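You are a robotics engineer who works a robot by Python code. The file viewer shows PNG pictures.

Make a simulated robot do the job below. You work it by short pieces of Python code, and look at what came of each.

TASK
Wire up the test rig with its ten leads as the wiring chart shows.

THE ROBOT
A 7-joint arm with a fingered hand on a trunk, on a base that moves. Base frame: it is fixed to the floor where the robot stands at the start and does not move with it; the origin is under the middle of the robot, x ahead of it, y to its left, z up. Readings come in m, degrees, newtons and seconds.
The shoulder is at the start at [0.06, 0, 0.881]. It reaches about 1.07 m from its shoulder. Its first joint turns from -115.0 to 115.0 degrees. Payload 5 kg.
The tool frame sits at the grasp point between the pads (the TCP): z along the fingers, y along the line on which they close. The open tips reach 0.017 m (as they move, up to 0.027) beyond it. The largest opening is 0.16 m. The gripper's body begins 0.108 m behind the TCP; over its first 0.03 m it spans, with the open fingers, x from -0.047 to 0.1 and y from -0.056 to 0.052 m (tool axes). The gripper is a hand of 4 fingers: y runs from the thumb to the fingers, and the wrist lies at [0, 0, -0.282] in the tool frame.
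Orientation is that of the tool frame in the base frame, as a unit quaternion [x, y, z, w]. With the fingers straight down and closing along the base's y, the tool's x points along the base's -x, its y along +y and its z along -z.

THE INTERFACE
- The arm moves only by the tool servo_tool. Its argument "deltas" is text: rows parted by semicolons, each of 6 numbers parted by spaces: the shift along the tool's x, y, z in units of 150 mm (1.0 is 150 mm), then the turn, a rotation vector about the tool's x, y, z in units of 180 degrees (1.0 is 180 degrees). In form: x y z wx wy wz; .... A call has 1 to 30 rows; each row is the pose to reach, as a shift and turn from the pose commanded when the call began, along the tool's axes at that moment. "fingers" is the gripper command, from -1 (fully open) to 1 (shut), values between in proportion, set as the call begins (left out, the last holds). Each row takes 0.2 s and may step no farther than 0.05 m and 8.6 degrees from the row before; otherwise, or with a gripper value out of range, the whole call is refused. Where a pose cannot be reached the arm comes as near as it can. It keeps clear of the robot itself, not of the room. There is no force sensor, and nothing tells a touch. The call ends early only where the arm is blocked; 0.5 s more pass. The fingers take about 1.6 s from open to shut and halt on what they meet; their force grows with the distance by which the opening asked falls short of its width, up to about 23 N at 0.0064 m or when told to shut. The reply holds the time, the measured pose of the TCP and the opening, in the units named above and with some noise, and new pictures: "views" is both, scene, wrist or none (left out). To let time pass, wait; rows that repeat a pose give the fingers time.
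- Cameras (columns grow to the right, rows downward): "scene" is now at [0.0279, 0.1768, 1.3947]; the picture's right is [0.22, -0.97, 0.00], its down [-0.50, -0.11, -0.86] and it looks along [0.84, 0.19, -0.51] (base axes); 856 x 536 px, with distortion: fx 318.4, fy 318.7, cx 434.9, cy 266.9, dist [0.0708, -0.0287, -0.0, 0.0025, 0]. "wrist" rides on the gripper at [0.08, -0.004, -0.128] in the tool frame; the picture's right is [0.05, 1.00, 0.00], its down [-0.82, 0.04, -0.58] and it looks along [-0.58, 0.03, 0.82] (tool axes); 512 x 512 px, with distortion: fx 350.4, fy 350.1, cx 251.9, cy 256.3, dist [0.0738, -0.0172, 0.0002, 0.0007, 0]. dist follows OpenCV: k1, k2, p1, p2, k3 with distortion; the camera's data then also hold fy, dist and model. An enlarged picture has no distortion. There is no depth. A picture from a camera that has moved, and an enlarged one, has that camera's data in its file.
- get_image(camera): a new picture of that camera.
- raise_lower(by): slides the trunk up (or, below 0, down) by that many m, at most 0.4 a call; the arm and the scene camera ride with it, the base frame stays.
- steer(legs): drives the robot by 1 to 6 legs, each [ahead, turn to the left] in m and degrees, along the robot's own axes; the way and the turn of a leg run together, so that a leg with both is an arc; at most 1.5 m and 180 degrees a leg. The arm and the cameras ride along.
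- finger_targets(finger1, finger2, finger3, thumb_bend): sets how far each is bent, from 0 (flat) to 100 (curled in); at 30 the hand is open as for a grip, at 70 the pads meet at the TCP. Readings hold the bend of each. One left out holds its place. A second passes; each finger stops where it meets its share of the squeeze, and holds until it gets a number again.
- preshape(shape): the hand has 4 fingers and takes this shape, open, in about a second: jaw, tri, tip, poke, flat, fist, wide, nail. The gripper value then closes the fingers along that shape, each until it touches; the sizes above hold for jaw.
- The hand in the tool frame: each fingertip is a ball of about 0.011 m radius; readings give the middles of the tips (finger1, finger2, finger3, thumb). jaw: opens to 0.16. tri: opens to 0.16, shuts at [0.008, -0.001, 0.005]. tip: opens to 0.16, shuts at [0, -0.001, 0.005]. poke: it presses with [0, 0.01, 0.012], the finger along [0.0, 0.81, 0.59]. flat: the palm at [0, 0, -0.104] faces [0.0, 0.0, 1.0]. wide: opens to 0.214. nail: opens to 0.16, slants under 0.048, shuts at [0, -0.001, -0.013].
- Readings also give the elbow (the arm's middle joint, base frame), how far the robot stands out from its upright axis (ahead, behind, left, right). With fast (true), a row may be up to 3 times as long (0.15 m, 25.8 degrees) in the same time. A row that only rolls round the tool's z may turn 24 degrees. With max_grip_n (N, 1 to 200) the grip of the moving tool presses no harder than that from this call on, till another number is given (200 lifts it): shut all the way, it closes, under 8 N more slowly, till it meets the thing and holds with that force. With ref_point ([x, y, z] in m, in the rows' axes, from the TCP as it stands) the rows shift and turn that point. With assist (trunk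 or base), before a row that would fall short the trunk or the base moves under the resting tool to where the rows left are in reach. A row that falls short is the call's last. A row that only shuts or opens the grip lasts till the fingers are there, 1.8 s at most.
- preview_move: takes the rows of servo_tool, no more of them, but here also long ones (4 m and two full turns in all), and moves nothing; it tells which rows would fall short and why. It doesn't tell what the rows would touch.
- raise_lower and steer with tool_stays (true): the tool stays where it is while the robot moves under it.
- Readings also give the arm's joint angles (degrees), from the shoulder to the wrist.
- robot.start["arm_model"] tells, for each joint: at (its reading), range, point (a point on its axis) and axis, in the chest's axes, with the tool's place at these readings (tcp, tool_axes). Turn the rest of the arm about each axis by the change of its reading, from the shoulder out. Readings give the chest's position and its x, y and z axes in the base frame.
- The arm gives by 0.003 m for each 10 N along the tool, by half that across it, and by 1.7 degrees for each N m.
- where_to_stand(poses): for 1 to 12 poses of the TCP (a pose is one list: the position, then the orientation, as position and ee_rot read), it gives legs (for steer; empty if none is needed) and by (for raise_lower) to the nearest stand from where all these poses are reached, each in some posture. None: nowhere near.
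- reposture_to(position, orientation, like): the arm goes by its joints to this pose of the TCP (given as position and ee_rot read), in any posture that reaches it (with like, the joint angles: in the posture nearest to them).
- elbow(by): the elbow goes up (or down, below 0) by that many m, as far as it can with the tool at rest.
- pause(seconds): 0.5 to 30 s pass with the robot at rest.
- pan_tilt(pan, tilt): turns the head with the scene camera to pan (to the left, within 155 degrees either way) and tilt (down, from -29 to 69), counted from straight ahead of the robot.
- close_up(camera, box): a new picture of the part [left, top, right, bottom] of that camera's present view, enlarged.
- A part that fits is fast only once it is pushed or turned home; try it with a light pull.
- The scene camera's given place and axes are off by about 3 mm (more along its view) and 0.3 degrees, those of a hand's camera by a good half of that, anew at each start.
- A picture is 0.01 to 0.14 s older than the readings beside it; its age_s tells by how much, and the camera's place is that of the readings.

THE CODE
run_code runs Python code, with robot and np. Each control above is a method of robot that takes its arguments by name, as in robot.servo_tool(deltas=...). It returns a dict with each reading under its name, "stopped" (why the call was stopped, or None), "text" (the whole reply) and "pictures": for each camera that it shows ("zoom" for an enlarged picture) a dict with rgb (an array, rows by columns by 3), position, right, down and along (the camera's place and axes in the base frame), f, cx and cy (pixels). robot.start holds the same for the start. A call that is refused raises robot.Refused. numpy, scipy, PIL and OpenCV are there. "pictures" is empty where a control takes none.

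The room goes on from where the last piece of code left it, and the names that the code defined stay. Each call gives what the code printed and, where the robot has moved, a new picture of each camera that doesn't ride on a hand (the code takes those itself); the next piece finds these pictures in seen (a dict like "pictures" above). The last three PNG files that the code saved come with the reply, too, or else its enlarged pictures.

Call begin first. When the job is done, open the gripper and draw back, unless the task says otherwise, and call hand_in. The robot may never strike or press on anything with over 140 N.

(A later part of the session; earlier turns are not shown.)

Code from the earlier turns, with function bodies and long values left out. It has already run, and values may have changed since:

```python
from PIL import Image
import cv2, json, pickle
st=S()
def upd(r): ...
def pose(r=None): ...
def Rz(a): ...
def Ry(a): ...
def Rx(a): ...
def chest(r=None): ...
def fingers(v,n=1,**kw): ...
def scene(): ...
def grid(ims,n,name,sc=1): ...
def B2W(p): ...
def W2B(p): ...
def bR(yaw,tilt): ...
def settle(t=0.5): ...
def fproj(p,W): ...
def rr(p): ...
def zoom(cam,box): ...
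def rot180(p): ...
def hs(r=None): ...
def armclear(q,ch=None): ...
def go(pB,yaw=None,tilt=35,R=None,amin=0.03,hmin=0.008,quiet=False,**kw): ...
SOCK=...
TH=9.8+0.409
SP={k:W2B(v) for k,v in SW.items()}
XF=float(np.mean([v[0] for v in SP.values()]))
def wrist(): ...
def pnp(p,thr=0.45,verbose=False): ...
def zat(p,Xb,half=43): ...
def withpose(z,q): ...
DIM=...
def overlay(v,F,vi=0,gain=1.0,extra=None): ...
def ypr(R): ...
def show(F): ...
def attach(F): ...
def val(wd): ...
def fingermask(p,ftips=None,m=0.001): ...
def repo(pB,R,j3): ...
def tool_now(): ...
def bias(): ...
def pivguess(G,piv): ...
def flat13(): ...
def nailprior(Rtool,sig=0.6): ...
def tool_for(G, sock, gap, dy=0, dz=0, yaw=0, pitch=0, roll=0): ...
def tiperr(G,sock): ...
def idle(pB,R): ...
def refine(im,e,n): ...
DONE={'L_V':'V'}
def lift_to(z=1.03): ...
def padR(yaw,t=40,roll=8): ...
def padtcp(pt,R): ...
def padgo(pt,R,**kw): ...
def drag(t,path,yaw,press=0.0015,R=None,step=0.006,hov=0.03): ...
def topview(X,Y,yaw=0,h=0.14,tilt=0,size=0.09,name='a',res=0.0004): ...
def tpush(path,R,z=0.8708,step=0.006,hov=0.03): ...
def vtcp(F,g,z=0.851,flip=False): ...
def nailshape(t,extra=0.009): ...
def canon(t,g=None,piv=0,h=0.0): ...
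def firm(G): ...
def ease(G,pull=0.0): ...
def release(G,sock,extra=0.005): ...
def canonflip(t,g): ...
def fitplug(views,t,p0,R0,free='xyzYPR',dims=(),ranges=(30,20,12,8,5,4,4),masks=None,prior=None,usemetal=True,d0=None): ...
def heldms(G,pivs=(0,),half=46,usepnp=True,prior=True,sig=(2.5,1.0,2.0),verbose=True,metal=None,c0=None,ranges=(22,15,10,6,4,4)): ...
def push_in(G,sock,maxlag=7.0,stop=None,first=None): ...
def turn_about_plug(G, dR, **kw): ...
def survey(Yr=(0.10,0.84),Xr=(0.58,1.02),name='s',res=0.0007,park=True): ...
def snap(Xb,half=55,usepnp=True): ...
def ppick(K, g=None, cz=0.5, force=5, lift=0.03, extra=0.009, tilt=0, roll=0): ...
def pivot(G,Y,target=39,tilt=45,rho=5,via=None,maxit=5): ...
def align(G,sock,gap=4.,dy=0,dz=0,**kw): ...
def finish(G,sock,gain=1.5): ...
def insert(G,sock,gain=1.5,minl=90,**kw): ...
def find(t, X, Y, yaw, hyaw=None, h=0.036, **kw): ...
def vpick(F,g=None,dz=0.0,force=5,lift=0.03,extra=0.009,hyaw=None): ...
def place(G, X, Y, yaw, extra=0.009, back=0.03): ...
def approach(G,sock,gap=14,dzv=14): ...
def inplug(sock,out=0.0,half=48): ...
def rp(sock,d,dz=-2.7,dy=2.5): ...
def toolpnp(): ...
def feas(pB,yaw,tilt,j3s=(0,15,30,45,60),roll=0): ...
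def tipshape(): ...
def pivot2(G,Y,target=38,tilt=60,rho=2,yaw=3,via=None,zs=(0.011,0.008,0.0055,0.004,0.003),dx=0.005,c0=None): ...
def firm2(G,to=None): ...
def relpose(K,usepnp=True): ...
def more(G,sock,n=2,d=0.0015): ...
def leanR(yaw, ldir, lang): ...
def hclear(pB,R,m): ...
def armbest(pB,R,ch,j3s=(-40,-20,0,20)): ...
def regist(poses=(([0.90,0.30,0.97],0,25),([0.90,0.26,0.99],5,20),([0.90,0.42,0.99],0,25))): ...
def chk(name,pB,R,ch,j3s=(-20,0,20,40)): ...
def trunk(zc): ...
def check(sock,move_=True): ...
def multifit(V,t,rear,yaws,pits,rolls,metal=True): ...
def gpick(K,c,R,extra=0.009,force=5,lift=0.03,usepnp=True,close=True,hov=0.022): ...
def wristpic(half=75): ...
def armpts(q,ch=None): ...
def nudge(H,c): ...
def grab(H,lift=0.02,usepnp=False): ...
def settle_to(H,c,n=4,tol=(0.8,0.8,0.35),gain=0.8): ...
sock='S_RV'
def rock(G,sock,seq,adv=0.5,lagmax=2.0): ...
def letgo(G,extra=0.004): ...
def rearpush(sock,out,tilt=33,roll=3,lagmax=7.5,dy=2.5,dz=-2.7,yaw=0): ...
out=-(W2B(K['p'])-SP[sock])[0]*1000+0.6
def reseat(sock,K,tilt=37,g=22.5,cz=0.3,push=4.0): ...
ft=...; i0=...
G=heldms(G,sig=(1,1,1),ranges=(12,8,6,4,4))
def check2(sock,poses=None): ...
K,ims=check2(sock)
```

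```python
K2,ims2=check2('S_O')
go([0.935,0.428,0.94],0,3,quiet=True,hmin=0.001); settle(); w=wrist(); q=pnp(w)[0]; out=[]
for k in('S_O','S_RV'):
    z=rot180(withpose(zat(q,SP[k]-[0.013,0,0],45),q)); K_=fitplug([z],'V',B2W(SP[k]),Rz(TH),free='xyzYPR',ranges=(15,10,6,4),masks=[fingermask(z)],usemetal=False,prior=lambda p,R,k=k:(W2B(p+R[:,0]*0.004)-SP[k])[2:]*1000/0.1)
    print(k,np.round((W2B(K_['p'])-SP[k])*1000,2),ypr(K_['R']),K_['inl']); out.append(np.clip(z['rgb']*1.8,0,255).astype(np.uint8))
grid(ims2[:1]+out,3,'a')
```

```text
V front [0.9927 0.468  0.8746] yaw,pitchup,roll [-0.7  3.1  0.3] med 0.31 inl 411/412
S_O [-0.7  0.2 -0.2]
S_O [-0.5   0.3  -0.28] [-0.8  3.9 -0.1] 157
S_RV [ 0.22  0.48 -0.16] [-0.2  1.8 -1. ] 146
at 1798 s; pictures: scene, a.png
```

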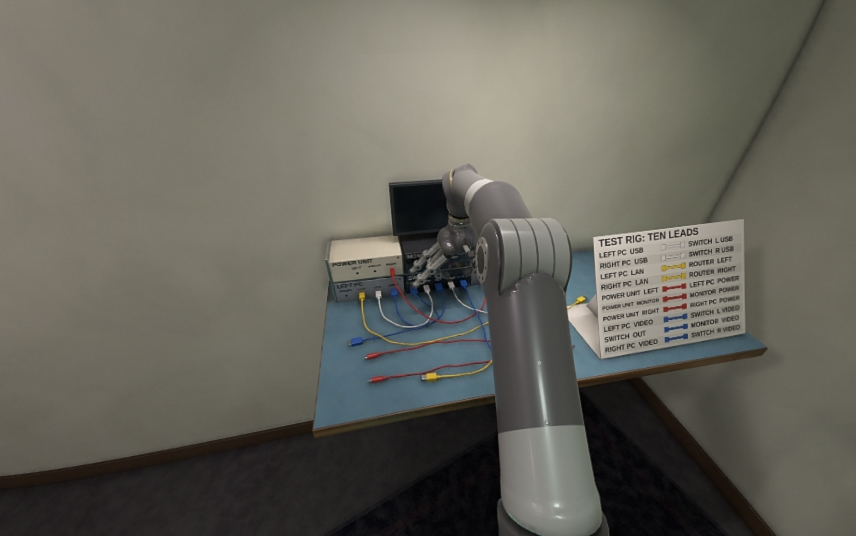

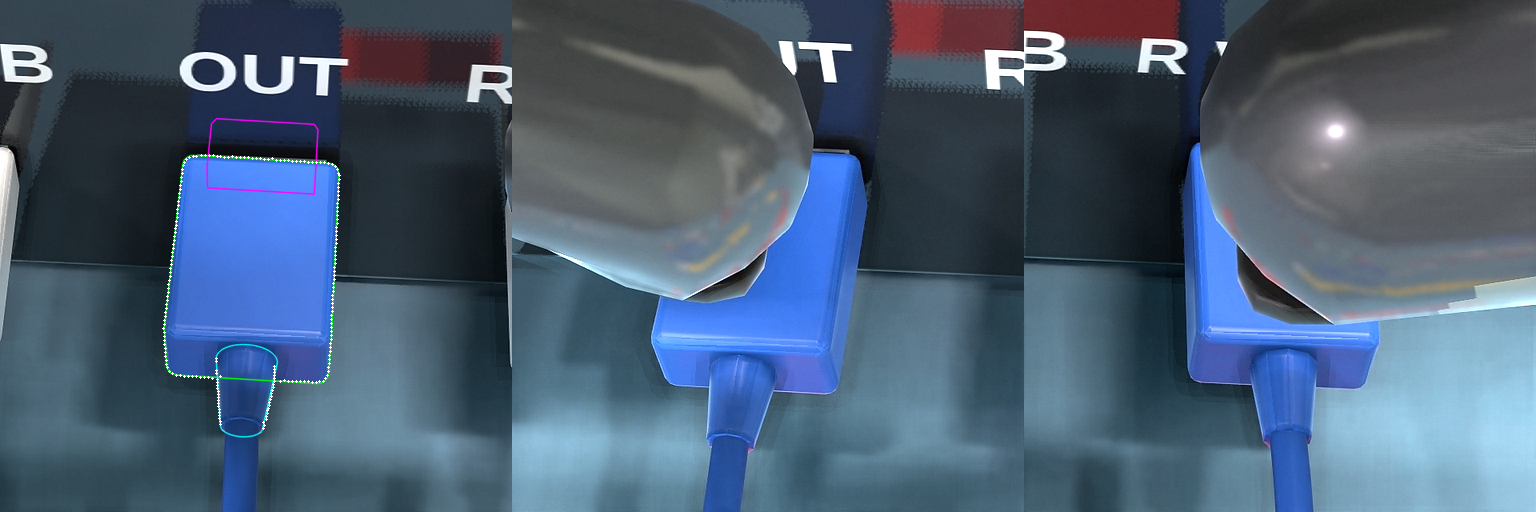

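```python
DONE['S_RV']='V'
lift_to(0.99); nailshape('V'); flat13()
for w_ in (0.008,0.006,0.004,0.003):
    fingers(val(0.016),1); fingers(val(w_),3); f_=np.array(st.r['fingertips']); print(w_,st.r['gripper_width'],round((f_[1,1]-f_[3,1])*1000,1),st.r['bend'])
nailshape('V'); flat13()
go([0.80,0.42,1.0],-40,0,quiet=True); w,im=topview(0.67,0.36,-85,h=0.15,size=0.09,name=None)
s=scene(); c_=B2W([0.806,0.139,1.113]); uv=fproj(s,c_[None])[0]; z=zoom('scene',[uv[0]-40,uv[1]-25,uv[0]+40,uv[1]+25]); i2=z['rgb'].copy()
for dy in(0,0.01): cv2.circle(i2,tuple(fproj(z,(c_+B2W([0,dy,0]))[None])[0].astype(int)),4,(255,0,0) if dy==0 else (0,255,0),1)
grid([cv2.resize(im,(512,512)),rr(w),i2[:512,170:682]],3,'a')
```

```text
0.008 0.0076 30.9 [3.0, 73.0, 2.0, 59.0]
0.006 0.0058 28.8 [1.0, 73.0, 3.0, 86.0]
0.004 0.0044 27.8 [2.0, 74.0, 2.0, 86.0]
0.003 0.0 16.0 [11.0, 76.0, 13.0, 86.0]
at 1818 s; pictures: scene, a.png
```

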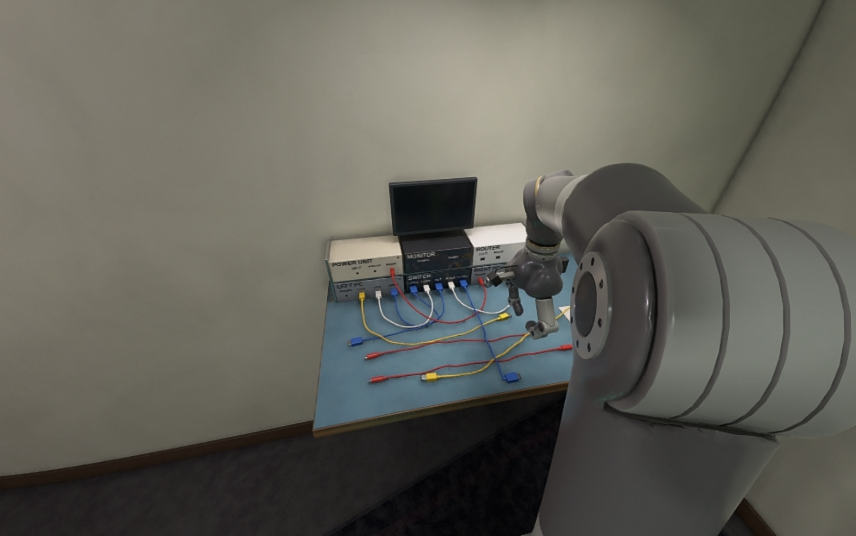

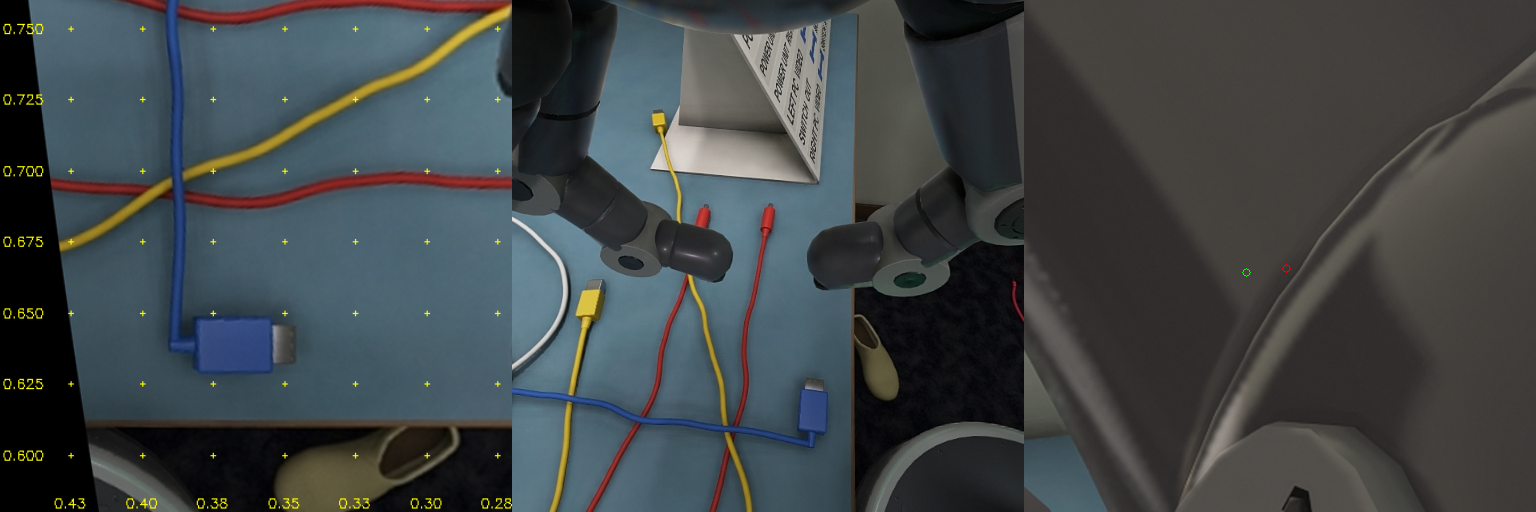

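```python
F=find('V',0.639,0.368,-90,usepnp=False); i0=overlay(F['view'],F,gain=1.2)
H=gpick(F,(-21.3,2.2,-0.4),bR(ypr(F['R'])[0],0),usepnp=False,close=False)
H=settle_to(H,(-21.3,2.2,-0.4),n=3,tol=(1.0,1.0,0.8)); i1=overlay(H['view'],H,gain=1.2); print(W2B(pose()[0]))
grid([i0,i1,rr(H['w'])],3,'a')
```

```text
V front [0.6388 0.3556 0.8562] yaw,pitchup,roll [-89.8  -0.    0. ] med 0.38 inl 223/252
  grasp err [ 0.4  0.  -1.3] 0
  grasp err [-0.8  0.3  0.1] 0
ypr [-89.6  -1.6  -0.2] inl 266/269 c [-22.3   1.9  -1. ] piv 1.6 side 0.3 roll 0.3 off [ 0.3 -0.8 -2. ] pnp 0
[0.6401 0.3781 0.8565]
at 1827 s; pictures: scene, a.png
```

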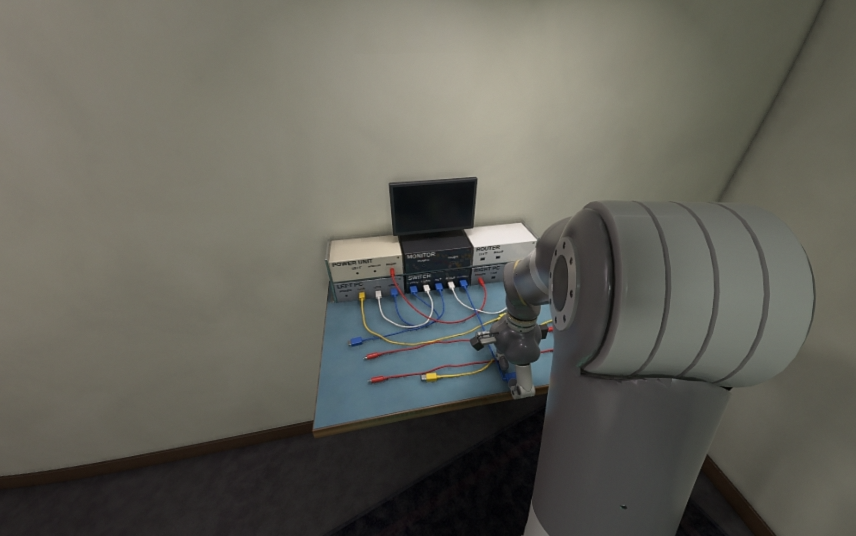

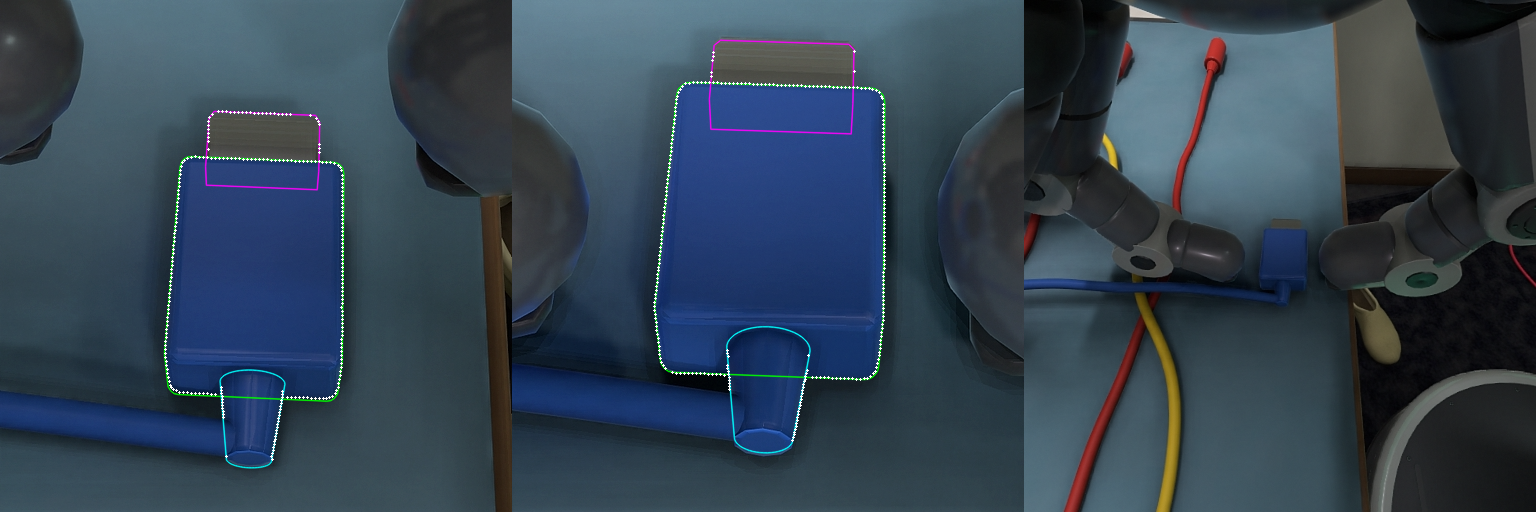

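```python
go(W2B(st.cp)+[0,-0.0008,0],hmin=-0.03,quiet=True)
fingers(1,3,max_grip_n=5); hs(); p=W2B(st.cp); go(p+[0.004,0,0.025],step=0.006,hmin=-0.03,quiet=True)
G=heldms(canon('V',21.5,0,-0.5),half=52,usepnp=False,sig=(2,1.5,1.5)); i0=overlay(G['view'],G,gain=1.2)
assert G['inl']>120
G,ims=pivot(G,0.29,target=24,tilt=43,rho=2,via=[([0.70,0.33,0.95],-80,0),([0.79,0.28,1.0],-45,10),([0.87,0.28,1.03],-5,25)],maxit=0); st.G=G; hs()
grid([i0,ims[0],rr(G['w'])],3,'a')
```

```text
w 0.0117 bend [14.0, 72.0, 16.0, 57.0] [[0.0305, 0.1111, -0.0039], [0.0002, 0.0143, -0.0119], [-0.0306, 0.1079, -0.0024], [-0.0009, -0.0198, -0.0134]]
ypr [-89.9   0.5  -1.6] inl 237/238 c [-22.    3.    1.2] piv -0.6 side 0.1 roll 1.7 off [-0.1 -0.1 -1.3] pnp 0
ypr [-0.1 24.  -1.4] inl 171/171 c [-24.2   2.6   0.7] piv 19.2 side -0.8 roll 3.5 off [ 1.7 -0.3  0.8] pnp 1
w 0.0113 bend [23.0, 72.0, 22.0, 57.0] [[0.0306, 0.1, 0.0019], [-0.0002, 0.0143, -0.011], [-0.0304, 0.1003, 0.0016], [-0.0002, -0.0197, -0.0143]]
at 1843 s; pictures: scene, a.png
```

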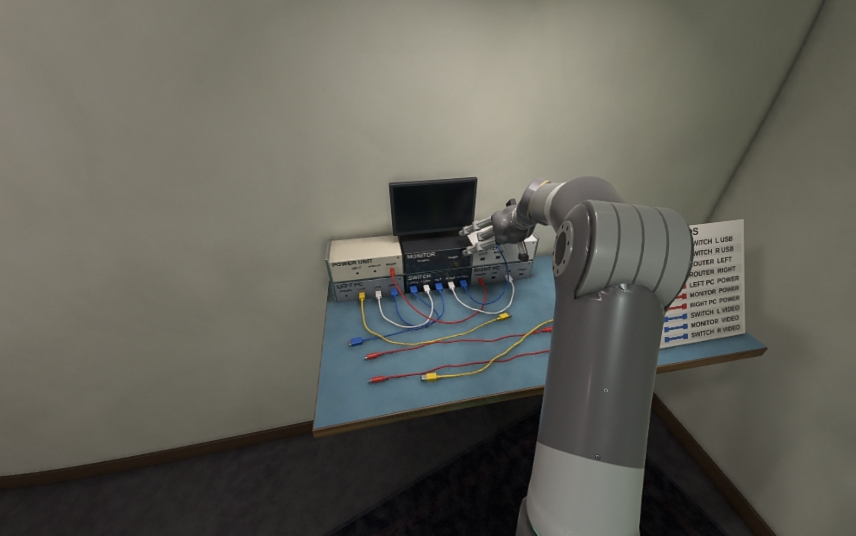

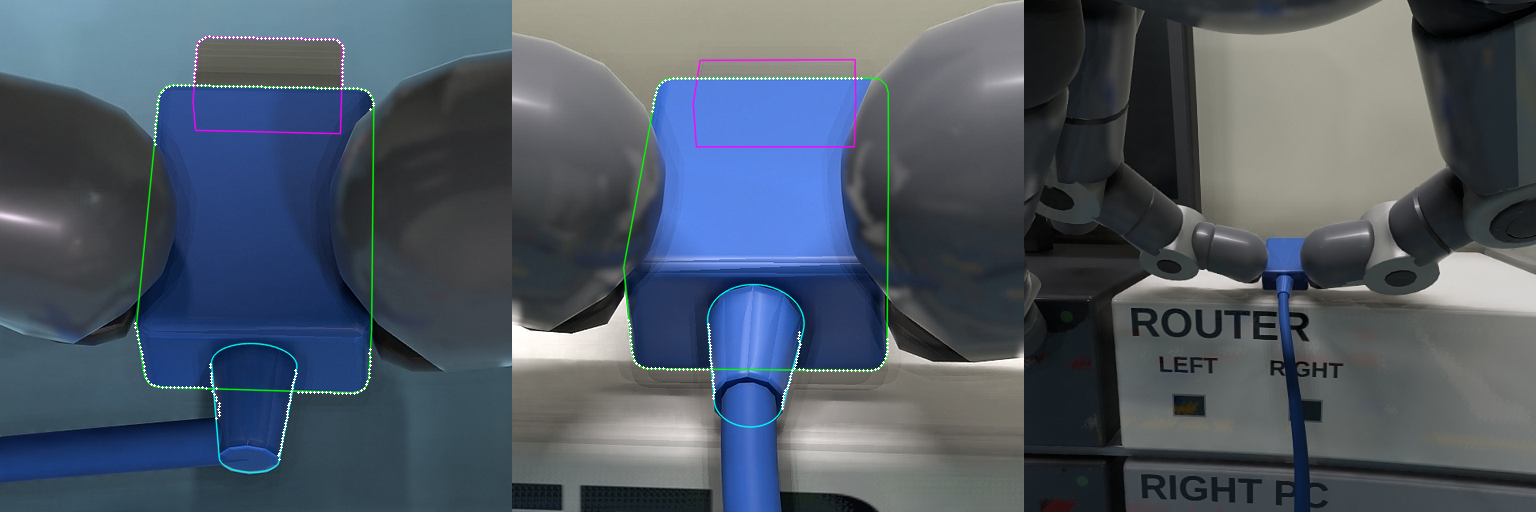

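```python
p=W2B(st.cp); c0=G['c'].copy()
go(p+[0.0015,0,-0.0008],R=bR(2,46)@Rx(1.5),step=0.001,astep=1.5,hmin=-0.03,quiet=True)
G=heldms(G,(0,4,8),c0=c0,sig=(1.2,1,1.2)); i0=overlay(G['view'],G,gain=1.2); hs()
grid([i0,rr(G['w'])],2,'a'); st.G=G
```

```text
ypr [ 0.9 18.5 -0.6] inl 163/164 c [-24.4   2.9   0.9] piv 27.7 side -0.3 roll -0.2 off [0.9 0.1 0.8] pnp 2
w 0.0114 bend [23.0, 73.0, 22.0, 57.0] [[0.0306, 0.1, 0.0019], [-0.0001, 0.015, -0.012], [-0.0304, 0.1003, 0.0016], [0.0001, -0.0205, -0.0151]]
at 1845 s; pictures: scene, a.png
```

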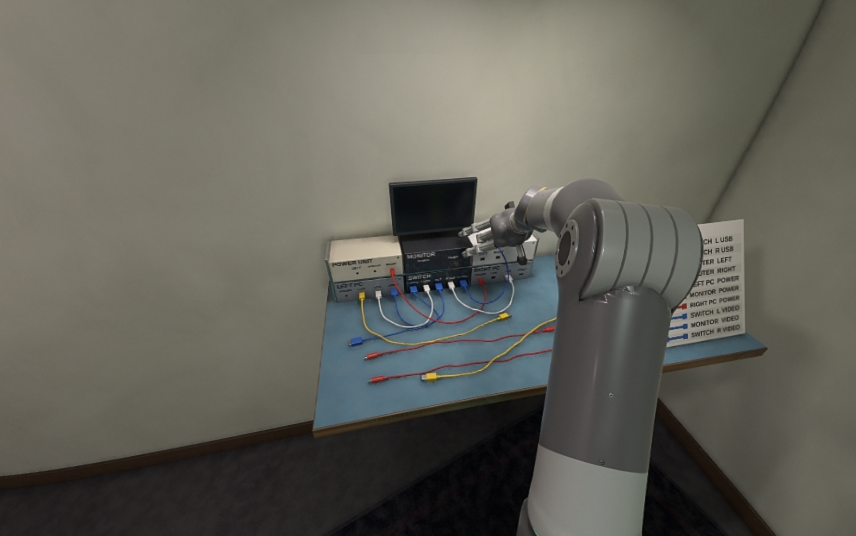

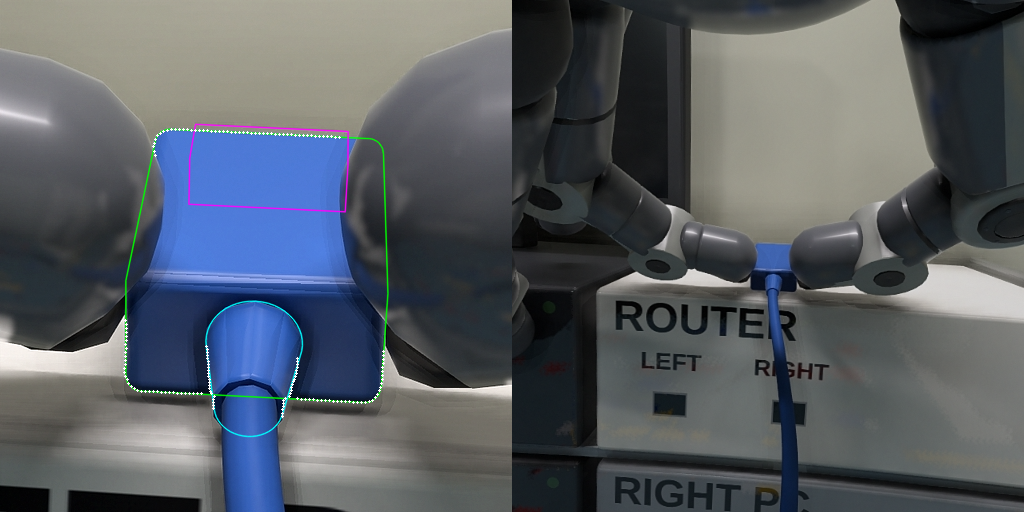

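```python
fingers(1,10,max_grip_n=200); hs(); p=W2B(st.cp)
go([p[0]-0.002,p[1],1.02],step=0.003,hmin=-0.03,quiet=True); go([XF-0.042,p[1],1.015],step=0.012,hmin=-0.03,quiet=True); flat13()
go([0.948,0.27,0.96],0,25,step=0.012,hmin=-0.01); G=heldms(G,(0,-3),sig=(1,1,1)); st.G=G
sock='RP_V'; c,C=chest()
for gap in(10,4,-4):
    pB,R=tool_for(G,sock,gap)
    for dz in(0,0.12): chk('gap %d dz %.2f'%(gap,dz),pB,R,(c+[0,0,dz],C),j3s=(0,15,30,45))
print(idle(*tool_for(G,sock,-9)))
s=scene(); c_=B2W([0.806,0.139,1.113]); uv=fproj(s,c_[None])[0]; z=zoom('scene',[uv[0]-40,uv[1]-25,uv[0]+40,uv[1]+25]); i2=z['rgb'].copy()
grid([overlay(G['view'],G,gain=1.2),rr(G['w'])],2,'a')
```

```text
w 0.0092 bend [26.0, 73.0, 27.0, 57.0] [[0.0305, 0.0961, 0.0044], [-0.0001, 0.015, -0.012], [-0.0304, 0.0957, 0.0039], [0.0004, -0.0198, -0.013]]
at [0.9486 0.2716 0.9587] q [  22.   31.    0.   79.   -2.   56. -133.] arm ('chart', 0.104) err [ 0.6  1.6 -1.3]
ypr [-0.2 -2.1  0.3] inl 148/150 c [-24.3   2.8   1.1] piv 27.4 side -0.0 roll -0.3 off [ 1.1 -0.3 -0.8] pnp 2
gap 10 dz 0.00  | 0: j4 77 j5 7 j6 47 j7 -144 ch-5 | 15: j4 77 j5 -6 j6 45 j7 -134 ch0 | 30: j4 77 j5 -22 j6 46 j7 -124 ch2 | 45: j4 77 j5 -40 j6 49 j7 -114 ch3 hand-chart 0.038
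gap 10 dz 0.12  | 0: j4 81 j5 17 j6 34 j7 -148 ch-5 | 15: j4 81 j5 -2 j6 31 j7 -133 ch-1 | 30: j4 81 j5 -26 j6 32 j7 -117 ch4 | 45: j4 81 j5 -50 j6 37 j7 -104 ch2 hand-chart 0.038
gap 4 dz 0.00  | 0: j4 76 j5 6 j6 47 j7 -143 ch0 | 15: j4 76 j5 -7 j6 46 j7 -134 ch4 | 30: j4 76 j5 -23 j6 46 j7 -124 ch7 | 45: j4 76 j5 -41 j6 49 j7 -114 ch6 hand-chart 0.042
gap 4 dz 0.12  | 0: j4 79 j5 17 j6 34 j7 -147 ch-1 | 15: j4 79 j5 -3 j6 32 j7 -132 ch4 | 30: j4 79 j5 -27 j6 33 j7 -117 ch6 | 45: j4 79 j5 -51 j6 38 j7 -104 ch4 hand-chart 0.042
gap -4 dz 0.00  | 0: j4 74 j5 6 j6 48 j7 -142 ch8 | 15: j4 74 j5 -8 j6 47 j7 -133 ch11 | 30: j4 74 j5 -24 j6 47 j7 -123 ch12 | 45: j4 74 j5 -42 j6 50 j7 -114 ch11 hand-chart 0.047
gap -4 dz 0.12  | 0: j4 77 j5 15 j6 35 j7 -146 ch7 | 15: j4 77 j5 -4 j6 33 j7 -132 ch12 | 30: j4 77 j5 -27 j6 34 j7 -117 ch11 | 45: j4 77 j5 -51 j6 39 j7 -104 ch8 hand-chart 0.047
finger3 to face -6.0 mm, finger1 over bench 14.7 mm
at 1854 s; pictures: scene, a.png
```

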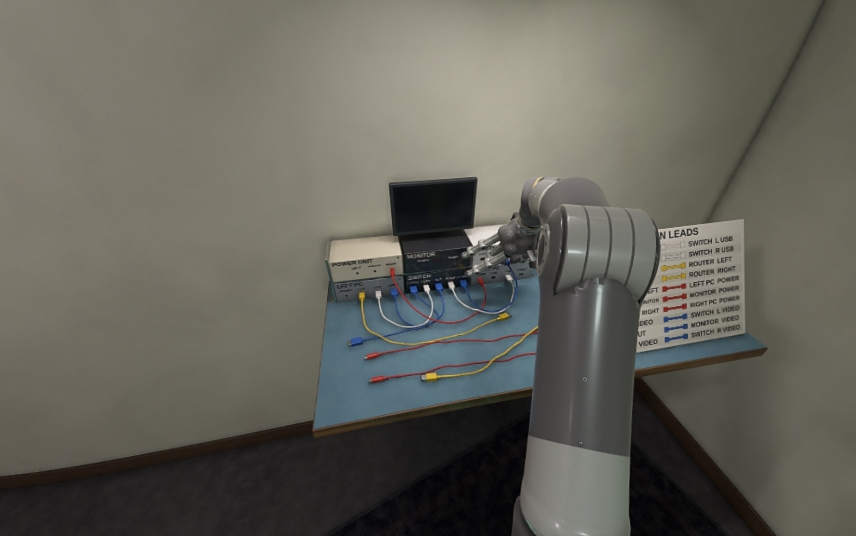

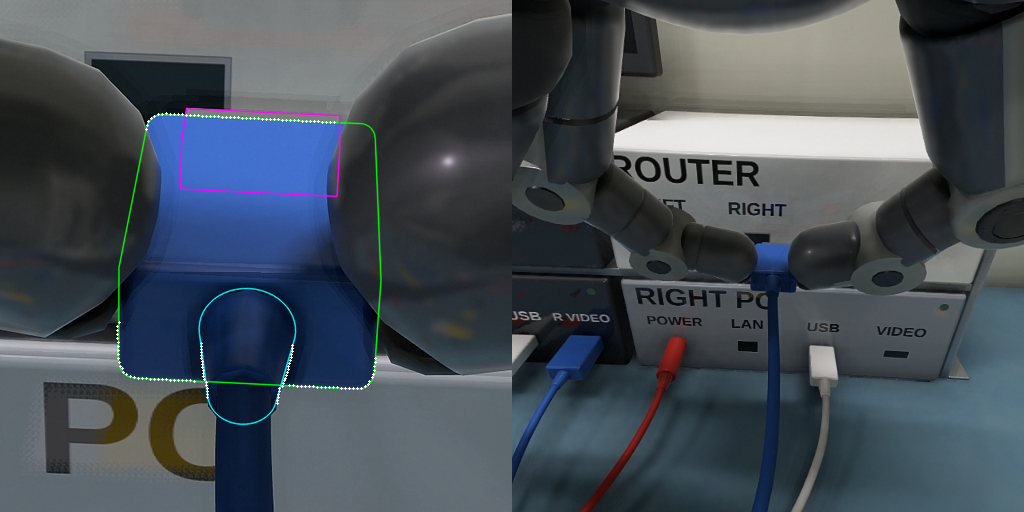

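```python
go([0.93,0.40,0.99],0,25,step=0.012,quiet=True); upd(robot.elbow(by=-0.02)); print(np.round(st.r['joint angles']))
s=scene(); c_=B2W([0.806,0.139,1.113]); uv=fproj(s,c_[None])[0]; z=zoom('scene',[uv[0]-71,uv[1]-45,uv[0]+71,uv[1]+45]); i2=z['rgb'].copy()
for dy in(0,0.01): cv2.circle(i2,tuple(fproj(z,(c_+B2W([0,dy,0]))[None])[0].astype(int)),4,(255,0,0) if dy==0 else (0,255,0),1)
cv2.line(i2,tuple(fproj(z,c_[None])[0].astype(int)),tuple(fproj(z,B2W([0.657,0.139,0.852])[None])[0].astype(int)),(0,0,255),1)
Image.fromarray(i2).save('a.png')
c,C=chest()
for pt,ro,yw in((0,0,0),(-2.5,0,0),(-2.5,-1,0),(-3,-1,2)):
    for gap in(5,-3):
        pB,R=tool_for(G,sock,gap,pitch=pt,roll=ro,yaw=yw); chk('pt %.1f ro %d yw %d gap %d'%(pt,ro,yw,gap),pB,R,(c,C),j3s=(15,30,45))
    print(idle(*tool_for(G,sock,-9,pitch=pt,roll=ro,yaw=yw)))
```

```text
[ -23.   29.  -47.   88.   20.   60. -140.]
pt 0.0 ro 0 yw 0 gap 5  | 15: j4 76 j5 -7 j6 46 j7 -134 ch4 | 30: j4 76 j5 -23 j6 46 j7 -124 ch6 | 45: j4 76 j5 -41 j6 49 j7 -114 ch6 hand-chart 0.041
pt 0.0 ro 0 yw 0 gap -3  | 15: j4 74 j5 -8 j6 47 j7 -133 ch10 | 30: j4 74 j5 -24 j6 47 j7 -123 ch12 | 45: j4 74 j5 -42 j6 50 j7 -114 ch10 hand-chart 0.046
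finger3 to face -6.0 mm, finger1 over bench 14.7 mm
pt -2.5 ro 0 yw 0 gap 5  | 15: j4 73 j5 -11 j6 51 j7 -132 ch10 | 30: j4 73 j5 -26 j6 51 j7 -124 ch10 | 45: j4 73 j5 -43 j6 54 j7 -115 ch9 hand-chart 0.045
pt -2.5 ro 0 yw 0 gap -3  | 15: j4 71 j5 -12 j6 51 j7 -132 ch15 | 30: j4 71 j5 -27 j6 52 j7 -123 ch15 | 45: j4 71 j5 -44 j6 55 j7 -115 ch14 hand-chart 0.05
finger3 to face -7.2 mm, finger1 over bench 17.6 mm
pt -2.5 ro -1 yw 0 gap 5  | 15: j4 73 j5 -12 j6 50 j7 -131 ch12 | 30: j4 73 j5 -27 j6 51 j7 -123 ch12 | 45: j4 73 j5 -44 j6 54 j7 -114 ch11 hand-chart 0.047
pt -2.5 ro -1 yw 0 gap -3  | 15: j4 71 j5 -13 j6 51 j7 -131 ch17 | 30: j4 71 j5 -28 j6 52 j7 -122 ch17 | 45: j4 71 j5 -45 j6 55 j7 -114 ch17 hand-chart 0.052
finger3 to face -7.1 mm, finger1 over bench 15.4 mm
pt -3.0 ro -1 yw 2 gap 5  | 15: j4 72 j5 -12 j6 51 j7 -135 ch9 | 30: j4 72 j5 -27 j6 52 j7 -126 ch10 | 45: j4 72 j5 -44 j6 55 j7 -118 ch9 hand-chart 0.045
pt -3.0 ro -1 yw 2 gap -3  | 15: j4 70 j5 -13 j6 52 j7 -134 ch16 | 30: j4 70 j5 -28 j6 53 j7 -126 ch15 | 45: j4 70 j5 -45 j6 56 j7 -118 ch13 hand-chart 0.051
finger3 to face -2.8 mm, finger1 over bench 15.9 mm
at 1858 s; pictures: scene, a.png
```

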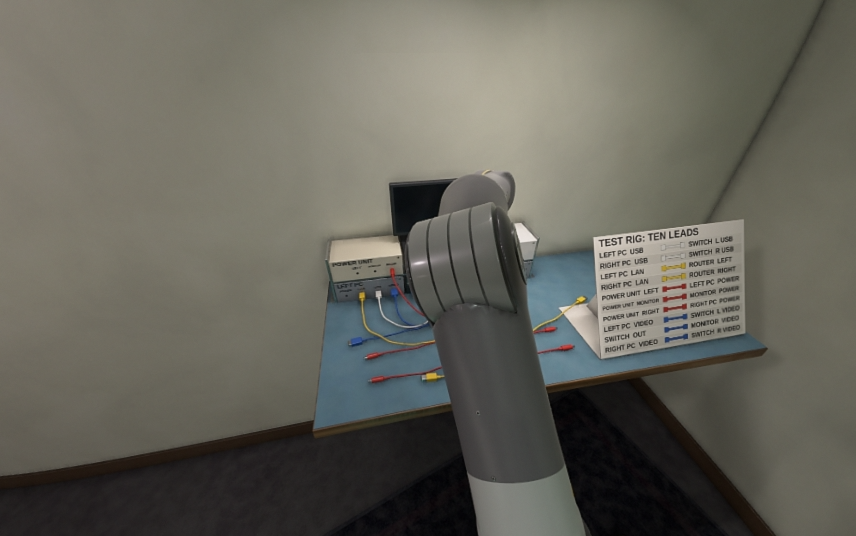

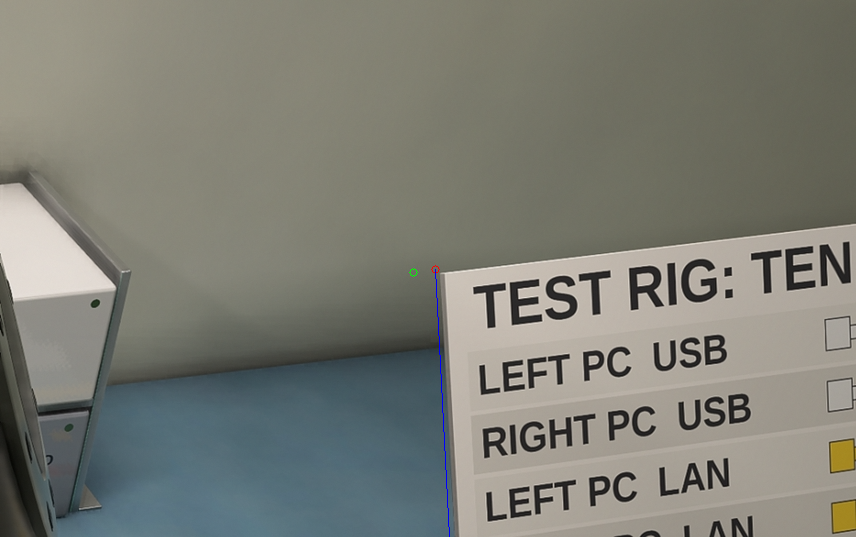

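```python
GD=go.__defaults__; print(GD)
def amin_(a): go.__defaults__=GD[:3]+(a,)+GD[4:]
chart0=zoom('scene',[690,205,760,250])['rgb'].copy()
upd(robot.elbow(by=0.1)); go([0.94,0.30,0.97],0,25,step=0.012,quiet=True); print(np.round(st.r['joint angles']))
repo([0.935,0.30,0.97],bR(0,25),25) if False else None
kw=dict(pitch=-2.5,roll=-1.0)
amin_(0.009)
pB,R=tool_for(G,sock,8,dy=30,dz=35,**kw); go(pB,R=R,step=0.01,hmin=-0.03)
G=heldms(G,(0,-3),sig=(1,1,1)); st.G=G
pB,R=tool_for(G,sock,6,dy=8,dz=10,**kw); go(pB-G['off']/1000*0.7,R=R,step=0.005,hmin=-0.03)
G=heldms(G,sig=(0.7,0.7,0.7)); print(tiperr(G,sock)); st.G=G
grid([overlay(G['view'],G,gain=1.2),rr(G['w'])],2,'a')
```

```text
(None, 35, None, 0.03, 0.008, False)
[   7.   29.  -19.   82.    9.   57. -139.]
at [0.9528 0.2194 0.9135] q [  16.   38.  -16.   76.   13.   55. -146.] arm ('chart', 0.042) err [ 0.7 -0.3  1.3]
ypr [-0.2 -1.3 -1.1] inl 154/154 c [-24.7   2.8   1.6] piv 26.2 side 0.0 roll 0.2 off [ 1.6 -0.4 -1.7] pnp 3
at [0.9538 0.1975 0.8878] q [  18.   41.  -15.   74.   13.   56. -148.] arm ('chart', 0.016) err [ 1.2 -0.5 -1.1]
ypr [-0.2 -2.5 -1.1] inl 151/154 c [-24.5   2.8   1.5] piv 26.3 side -0.0 roll 0.2 off [ 1.4 -0.8 -0.8] pnp 1
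[-5.8266  7.3413 10.5579]
at 1867 s; pictures: scene, a.png
```

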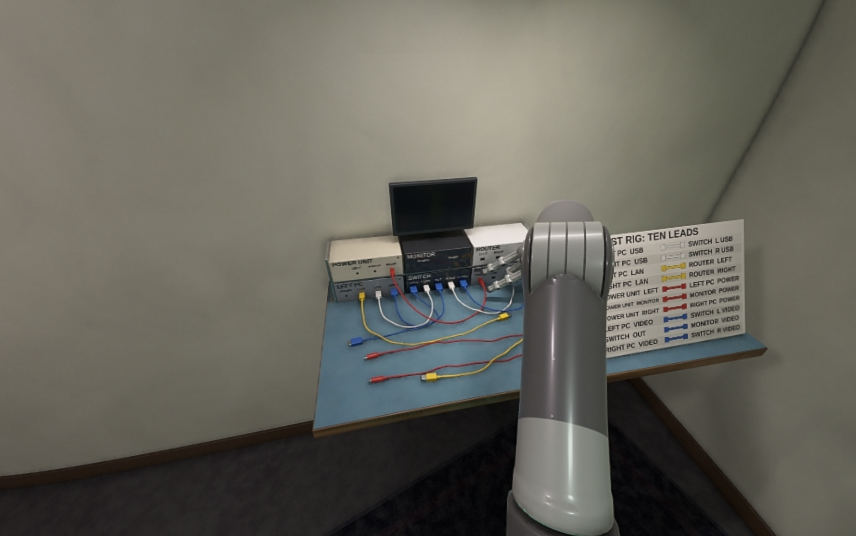

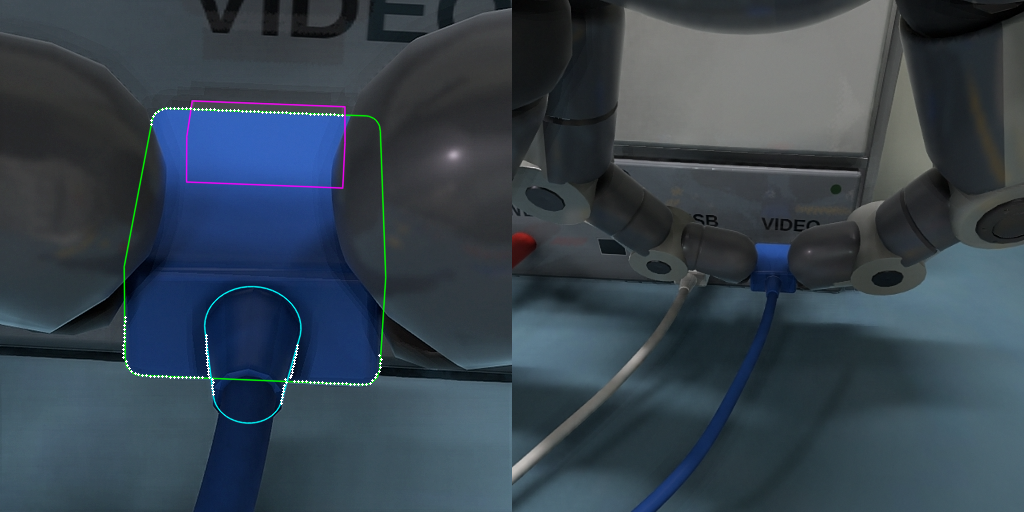

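```python
pB,R=tool_for(G,sock,8,dy=30,dz=35,**kw); go(pB,R=R,step=0.008,hmin=-0.03,quiet=True)
go([0.915,0.30,0.96],step=0.012,hmin=-0.01,quiet=True); repo([0.915,0.30,0.96],st.cR,27)
go(pB,R=R,step=0.01,hmin=-0.03); G=heldms(G,(0,-3),sig=(1,1,1))
pB,R=tool_for(G,sock,6,dy=6,dz=8,**kw); go(pB-G['off']/1000*0.7,R=R,step=0.005,hmin=-0.03); G=heldms(G,sig=(0.7,0.7,0.7))
G=align(G,sock,gap=4,**kw); st.G=G; print(armclear(st.r['joint angles']),np.round(st.r['joint angles']))
chart1=zoom('scene',[690,205,760,250])['rgb']; print(cv2.phaseCorrelate(chart0[...,1].astype(np.float32),chart1[...,1].astype(np.float32)))
grid([overlay(G['view'],G,gain=1.6),rr(G['w'])],2,'a')
```

```text
target [  40.   27.   27.   87.  -22.   54. -118.] 44.95186722485437 ('chart', 0.126)
path clear 0.125 0.047
at [0.915  0.2998 0.9591] q [  39.   27.   25.   87.  -21.   53. -118.] (array([ 0.0583, -0.2243, -0.9   ]), array([-0.0881, -0.0338, -0.1001]))
at [0.9515 0.2201 0.9124] q [  41.   39.   24.   75.  -22.   54. -125.] arm ('chart', 0.042) err [-0.4  0.4 -0.2]
ypr [-0.1 -2.  -1. ] inl 151/154 c [-24.8   2.7   1.8] piv 25.8 side 0.0 roll 0.3 off [ 0.9 -1.5 -1. ] pnp 3
at [0.9537 0.1969 0.8868] q [  42.   43.   23.   73.  -22.   54. -126.] arm ('chart', 0.019) err [0.7 0.1 0.2]
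ypr [-0.1 -2.4 -0.9] inl 148/153 c [-24.9   2.8   1.9] piv 25.8 side 0.1 roll 0.3 off [ 0.8 -1.  -0.2] pnp 1
ypr [-0.1 -2.  -0.5] inl 151/157 c [-25.3   2.8   2.3] piv 25.3 side 0.2 roll -0.2 off [ 0.7 -1.  -0.8] pnp 2
  tip [-3.5  -0.33 -0.72]
ypr [-0.1 -2.  -0.5] inl 151/157 c [-25.3   2.8   2.3] piv 25.3 side 0.2 roll -0.2 off [ 0.5 -1.2 -1.2] pnp 2
  tip [-3.64 -0.33 -0.63]
ypr [-0.1 -2.1 -0.6] inl 148/157 c [-25.3   2.8   2.2] piv 25.4 side 0.2 roll -0.1 off [ 1.4 -0.5 -0.8] pnp 2
  tip [-2.78  0.72  0.27]
('chart', 0.018) [  42.   44.   23.   72.  -22.   53. -127.]
((-1.0314525608347935, -3.4755969523897647), 0.9865618356788436)
at 1883 s; pictures: scene, a.png
```

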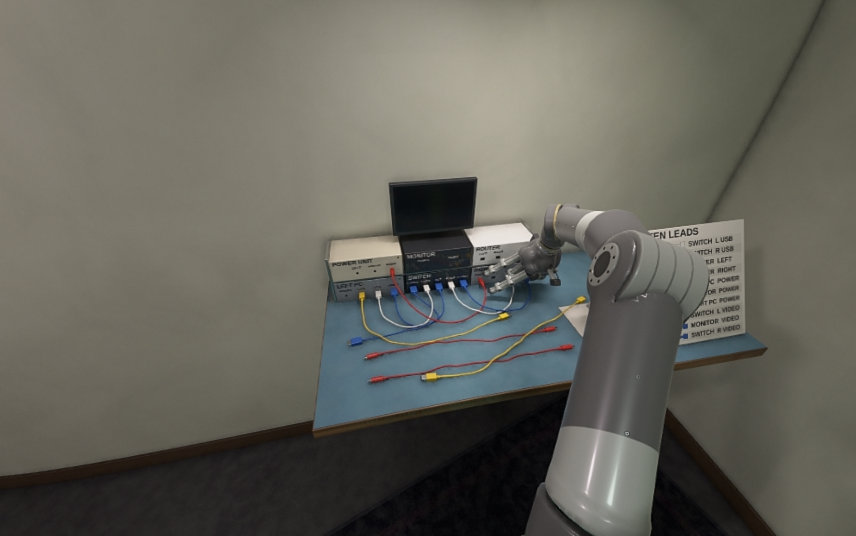

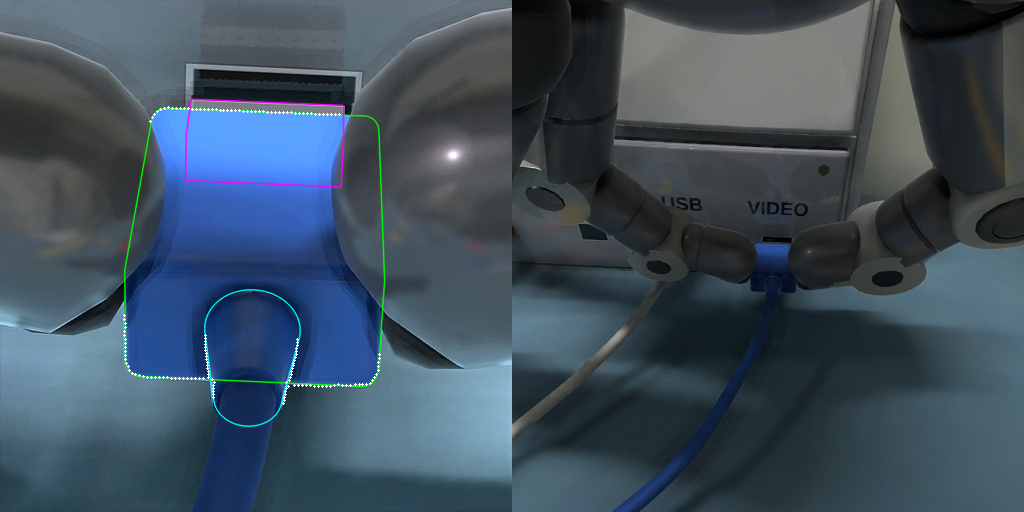

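```python
off0=0.8
go(W2B(st.cp)+[0.0045,-0.0003,0],step=0.001,hmin=-0.03,quiet=True); G=heldms(G,sig=(0.7,0.7,0.7),ranges=(12,8,6,4,4)); print(tiperr(G,sock))
G['off'][0]=off0
G=rock(G,sock,[(1.5,0),(0,0),(2.5,0),(0,0),(3,0.5),(0.5,0.5),(3,1),(0.5,1),(3.5,1),(1,1)],adv=0.8,lagmax=2.6); st.G=G; print(armclear(st.r['joint angles']))
grid([overlay(G['view'],G,gain=1.6),rr(G['w'])],2,'a')
```

```text
ypr [-0.2 -3.5 -0.7] inl 146/153 c [-25.4   2.8   2.4] piv 26.8 side 0.1 roll -0.0 off [ 0.7 -1.1 -0.2] pnp 1
[ 0.9807 -0.2772 -0.1321]
  yw 1.5 pt 0.0 s 0.0 tip [ 1.9  0.4 -0.7] ypr [ 1.6 -2.8 -0.5] c [-25.6   2.7   2.5] piv 26.1 off [ 1.3 -0.6 -1.1]
  yw 0.0 pt 0.0 s 0.8 tip [ 1.3 -0.4 -0.3] ypr [ 0.1 -2.9 -0.7] c [-25.6   2.7   2.5] piv 26.3 off [-0.  -1.4 -0.6]
  yw 2.5 pt 0.0 s 1.6 tip [ 0.7 -1.   0.5] ypr [ 2.6 -2.9 -0.6] c [-25.5   2.7   2.4] piv 26.3 off [-1.2 -2.   0.1]
  yw 0.0 pt 0.0 s 2.4 tip [ 1.5 -1.1  0.4] ypr [ 0.  -3.6 -0.8] c [-25.4   2.7   2.5] piv 26.9 off [-1.2 -2.1  0.4]
  yw 3.0 pt 0.5 s 3.2 tip [ 3.   1.7 -0.3] ypr [ 2.5 -2.7 -1.3] c [-25.4   2.7   2.5] piv 26.5 off [-0.4  1.  -0.5]
  yw 0.5 pt 0.5 s 4.0 tip [ 2.6 -0.8  0.5] ypr [ 0.3 -3.1 -1.2] c [-25.3   2.6   2.4] piv 26.8 off [-1.6 -1.7  0.4]
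  yw 3.0 pt 1.0 s 4.8 tip [ 3.9 -0.  -0.2] ypr [ 2.6 -2.6 -0.9] c [-25.2   2.6   2.3] piv 27.1 off [-0.9 -0.8 -0.4]
  yw 0.5 pt 1.0 s 5.6 tip [ 5.8  0.9 -1.1] ypr [ 0.4 -3.2 -0.8] c [-25.2   2.7   2.3] piv 27.4 off [ 0.2 -0.  -0.9]
  yw 3.5 pt 1.0 s 6.4 tip [ 3.8 -0.5  0.2] ypr [ 3.1 -2.9 -0.5] c [-25.1   2.7   2.3] piv 27.1 off [-2.5 -1.3  0.2]
  yw 1.0 pt 1.0 s 6.4 tip [ 3.6 -0.8  0.3] ypr [ 0.8 -3.6 -0.8] c [-25.    2.7   2.2] piv 27.9 off [-2.7 -1.7  0.7]
('chart', 0.019)
at 1896 s; pictures: scene, a.png
```

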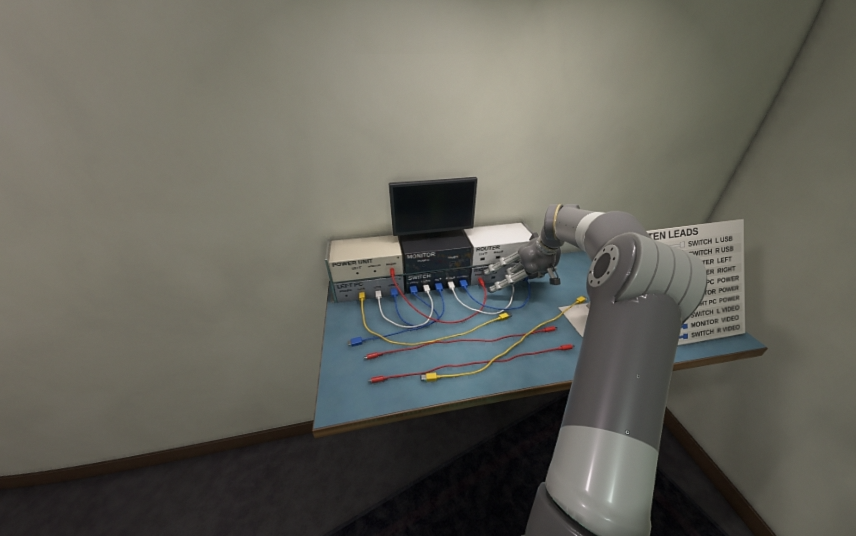

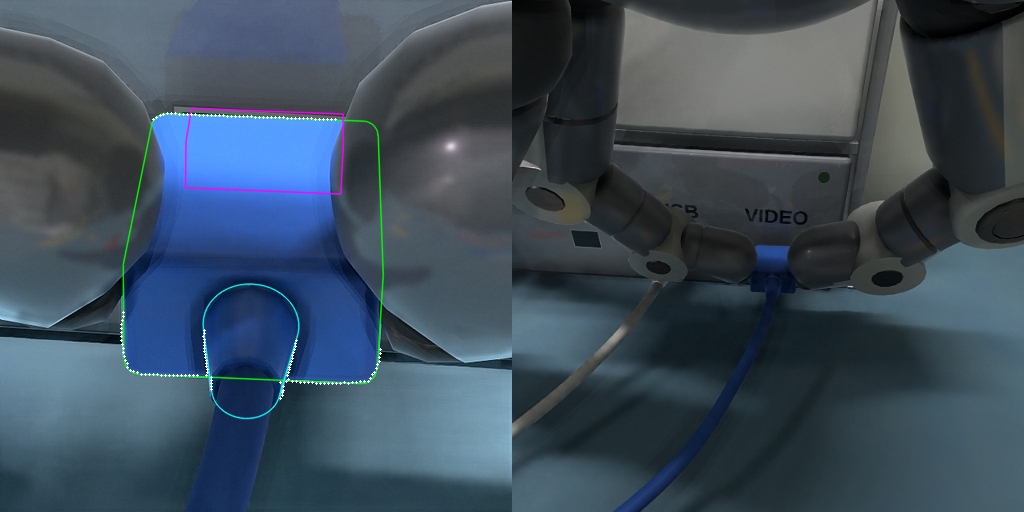

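```python
G['off'][0]=off0
G=rock(G,sock,[(2,0.5),(-0.5,0.5),(2,1),(-0.5,1),(2,1.5),(-0.5,1.5),(2,2),(-0.5,2),(2,2),(0,2)],adv=0.8,lagmax=5.2); st.G=G; print(armclear(st.r['joint angles']))
grid([overlay(G['view'],G,gain=1.6),rr(G['w'])],2,'a')
```

```text
yw 2.0 pt 0.5 s 0.0 tip [ 3.5 -0.7  0.4] ypr [ 2.6 -3.1 -0.9] c [-24.8   2.7   2. ] piv 27.8 off [-2.4 -1.6  0.4]
  yw -0.5 pt 0.5 s 0.8 tip [ 4.2 -0.6  0.2] ypr [ 0.4 -2.6 -0.9] c [-24.8   2.6   2. ] piv 27.5 off [-2.6 -1.6 -0.1]
  yw 2.0 pt 1.0 s 1.6 tip [ 4.7 -0.2 -0. ] ypr [ 2.8 -3.  -0.5] c [-24.4   2.7   1.8] piv 28.1 off [-2.5 -1.2  0. ]
  yw -0.5 pt 1.0 s 2.4 tip [ 4.6 -0.2  0.1] ypr [ 0.3 -2.9 -0.7] c [-24.2   2.7   1.7] piv 28.1 off [-3.3 -1.   0. ]
  yw 2.0 pt 1.5 s 3.2 tip [ 5.  -0.2  0.1] ypr [ 2.7 -2.3 -0.8] c [-24.2   2.7   1.7] piv 28.1 off [-3.7 -1.3 -0.1]
  yw -0.5 pt 1.5 s 4.0 tip [ 6.2  0.4 -0.4] ypr [ 0.7 -1.2 -0.7] c [-22.6   2.7   2. ] piv 27.0 off [-1.7 -0.6 -1. ]
slip
('chart', 0.018)
at 1904 s; pictures: scene, a.png
```

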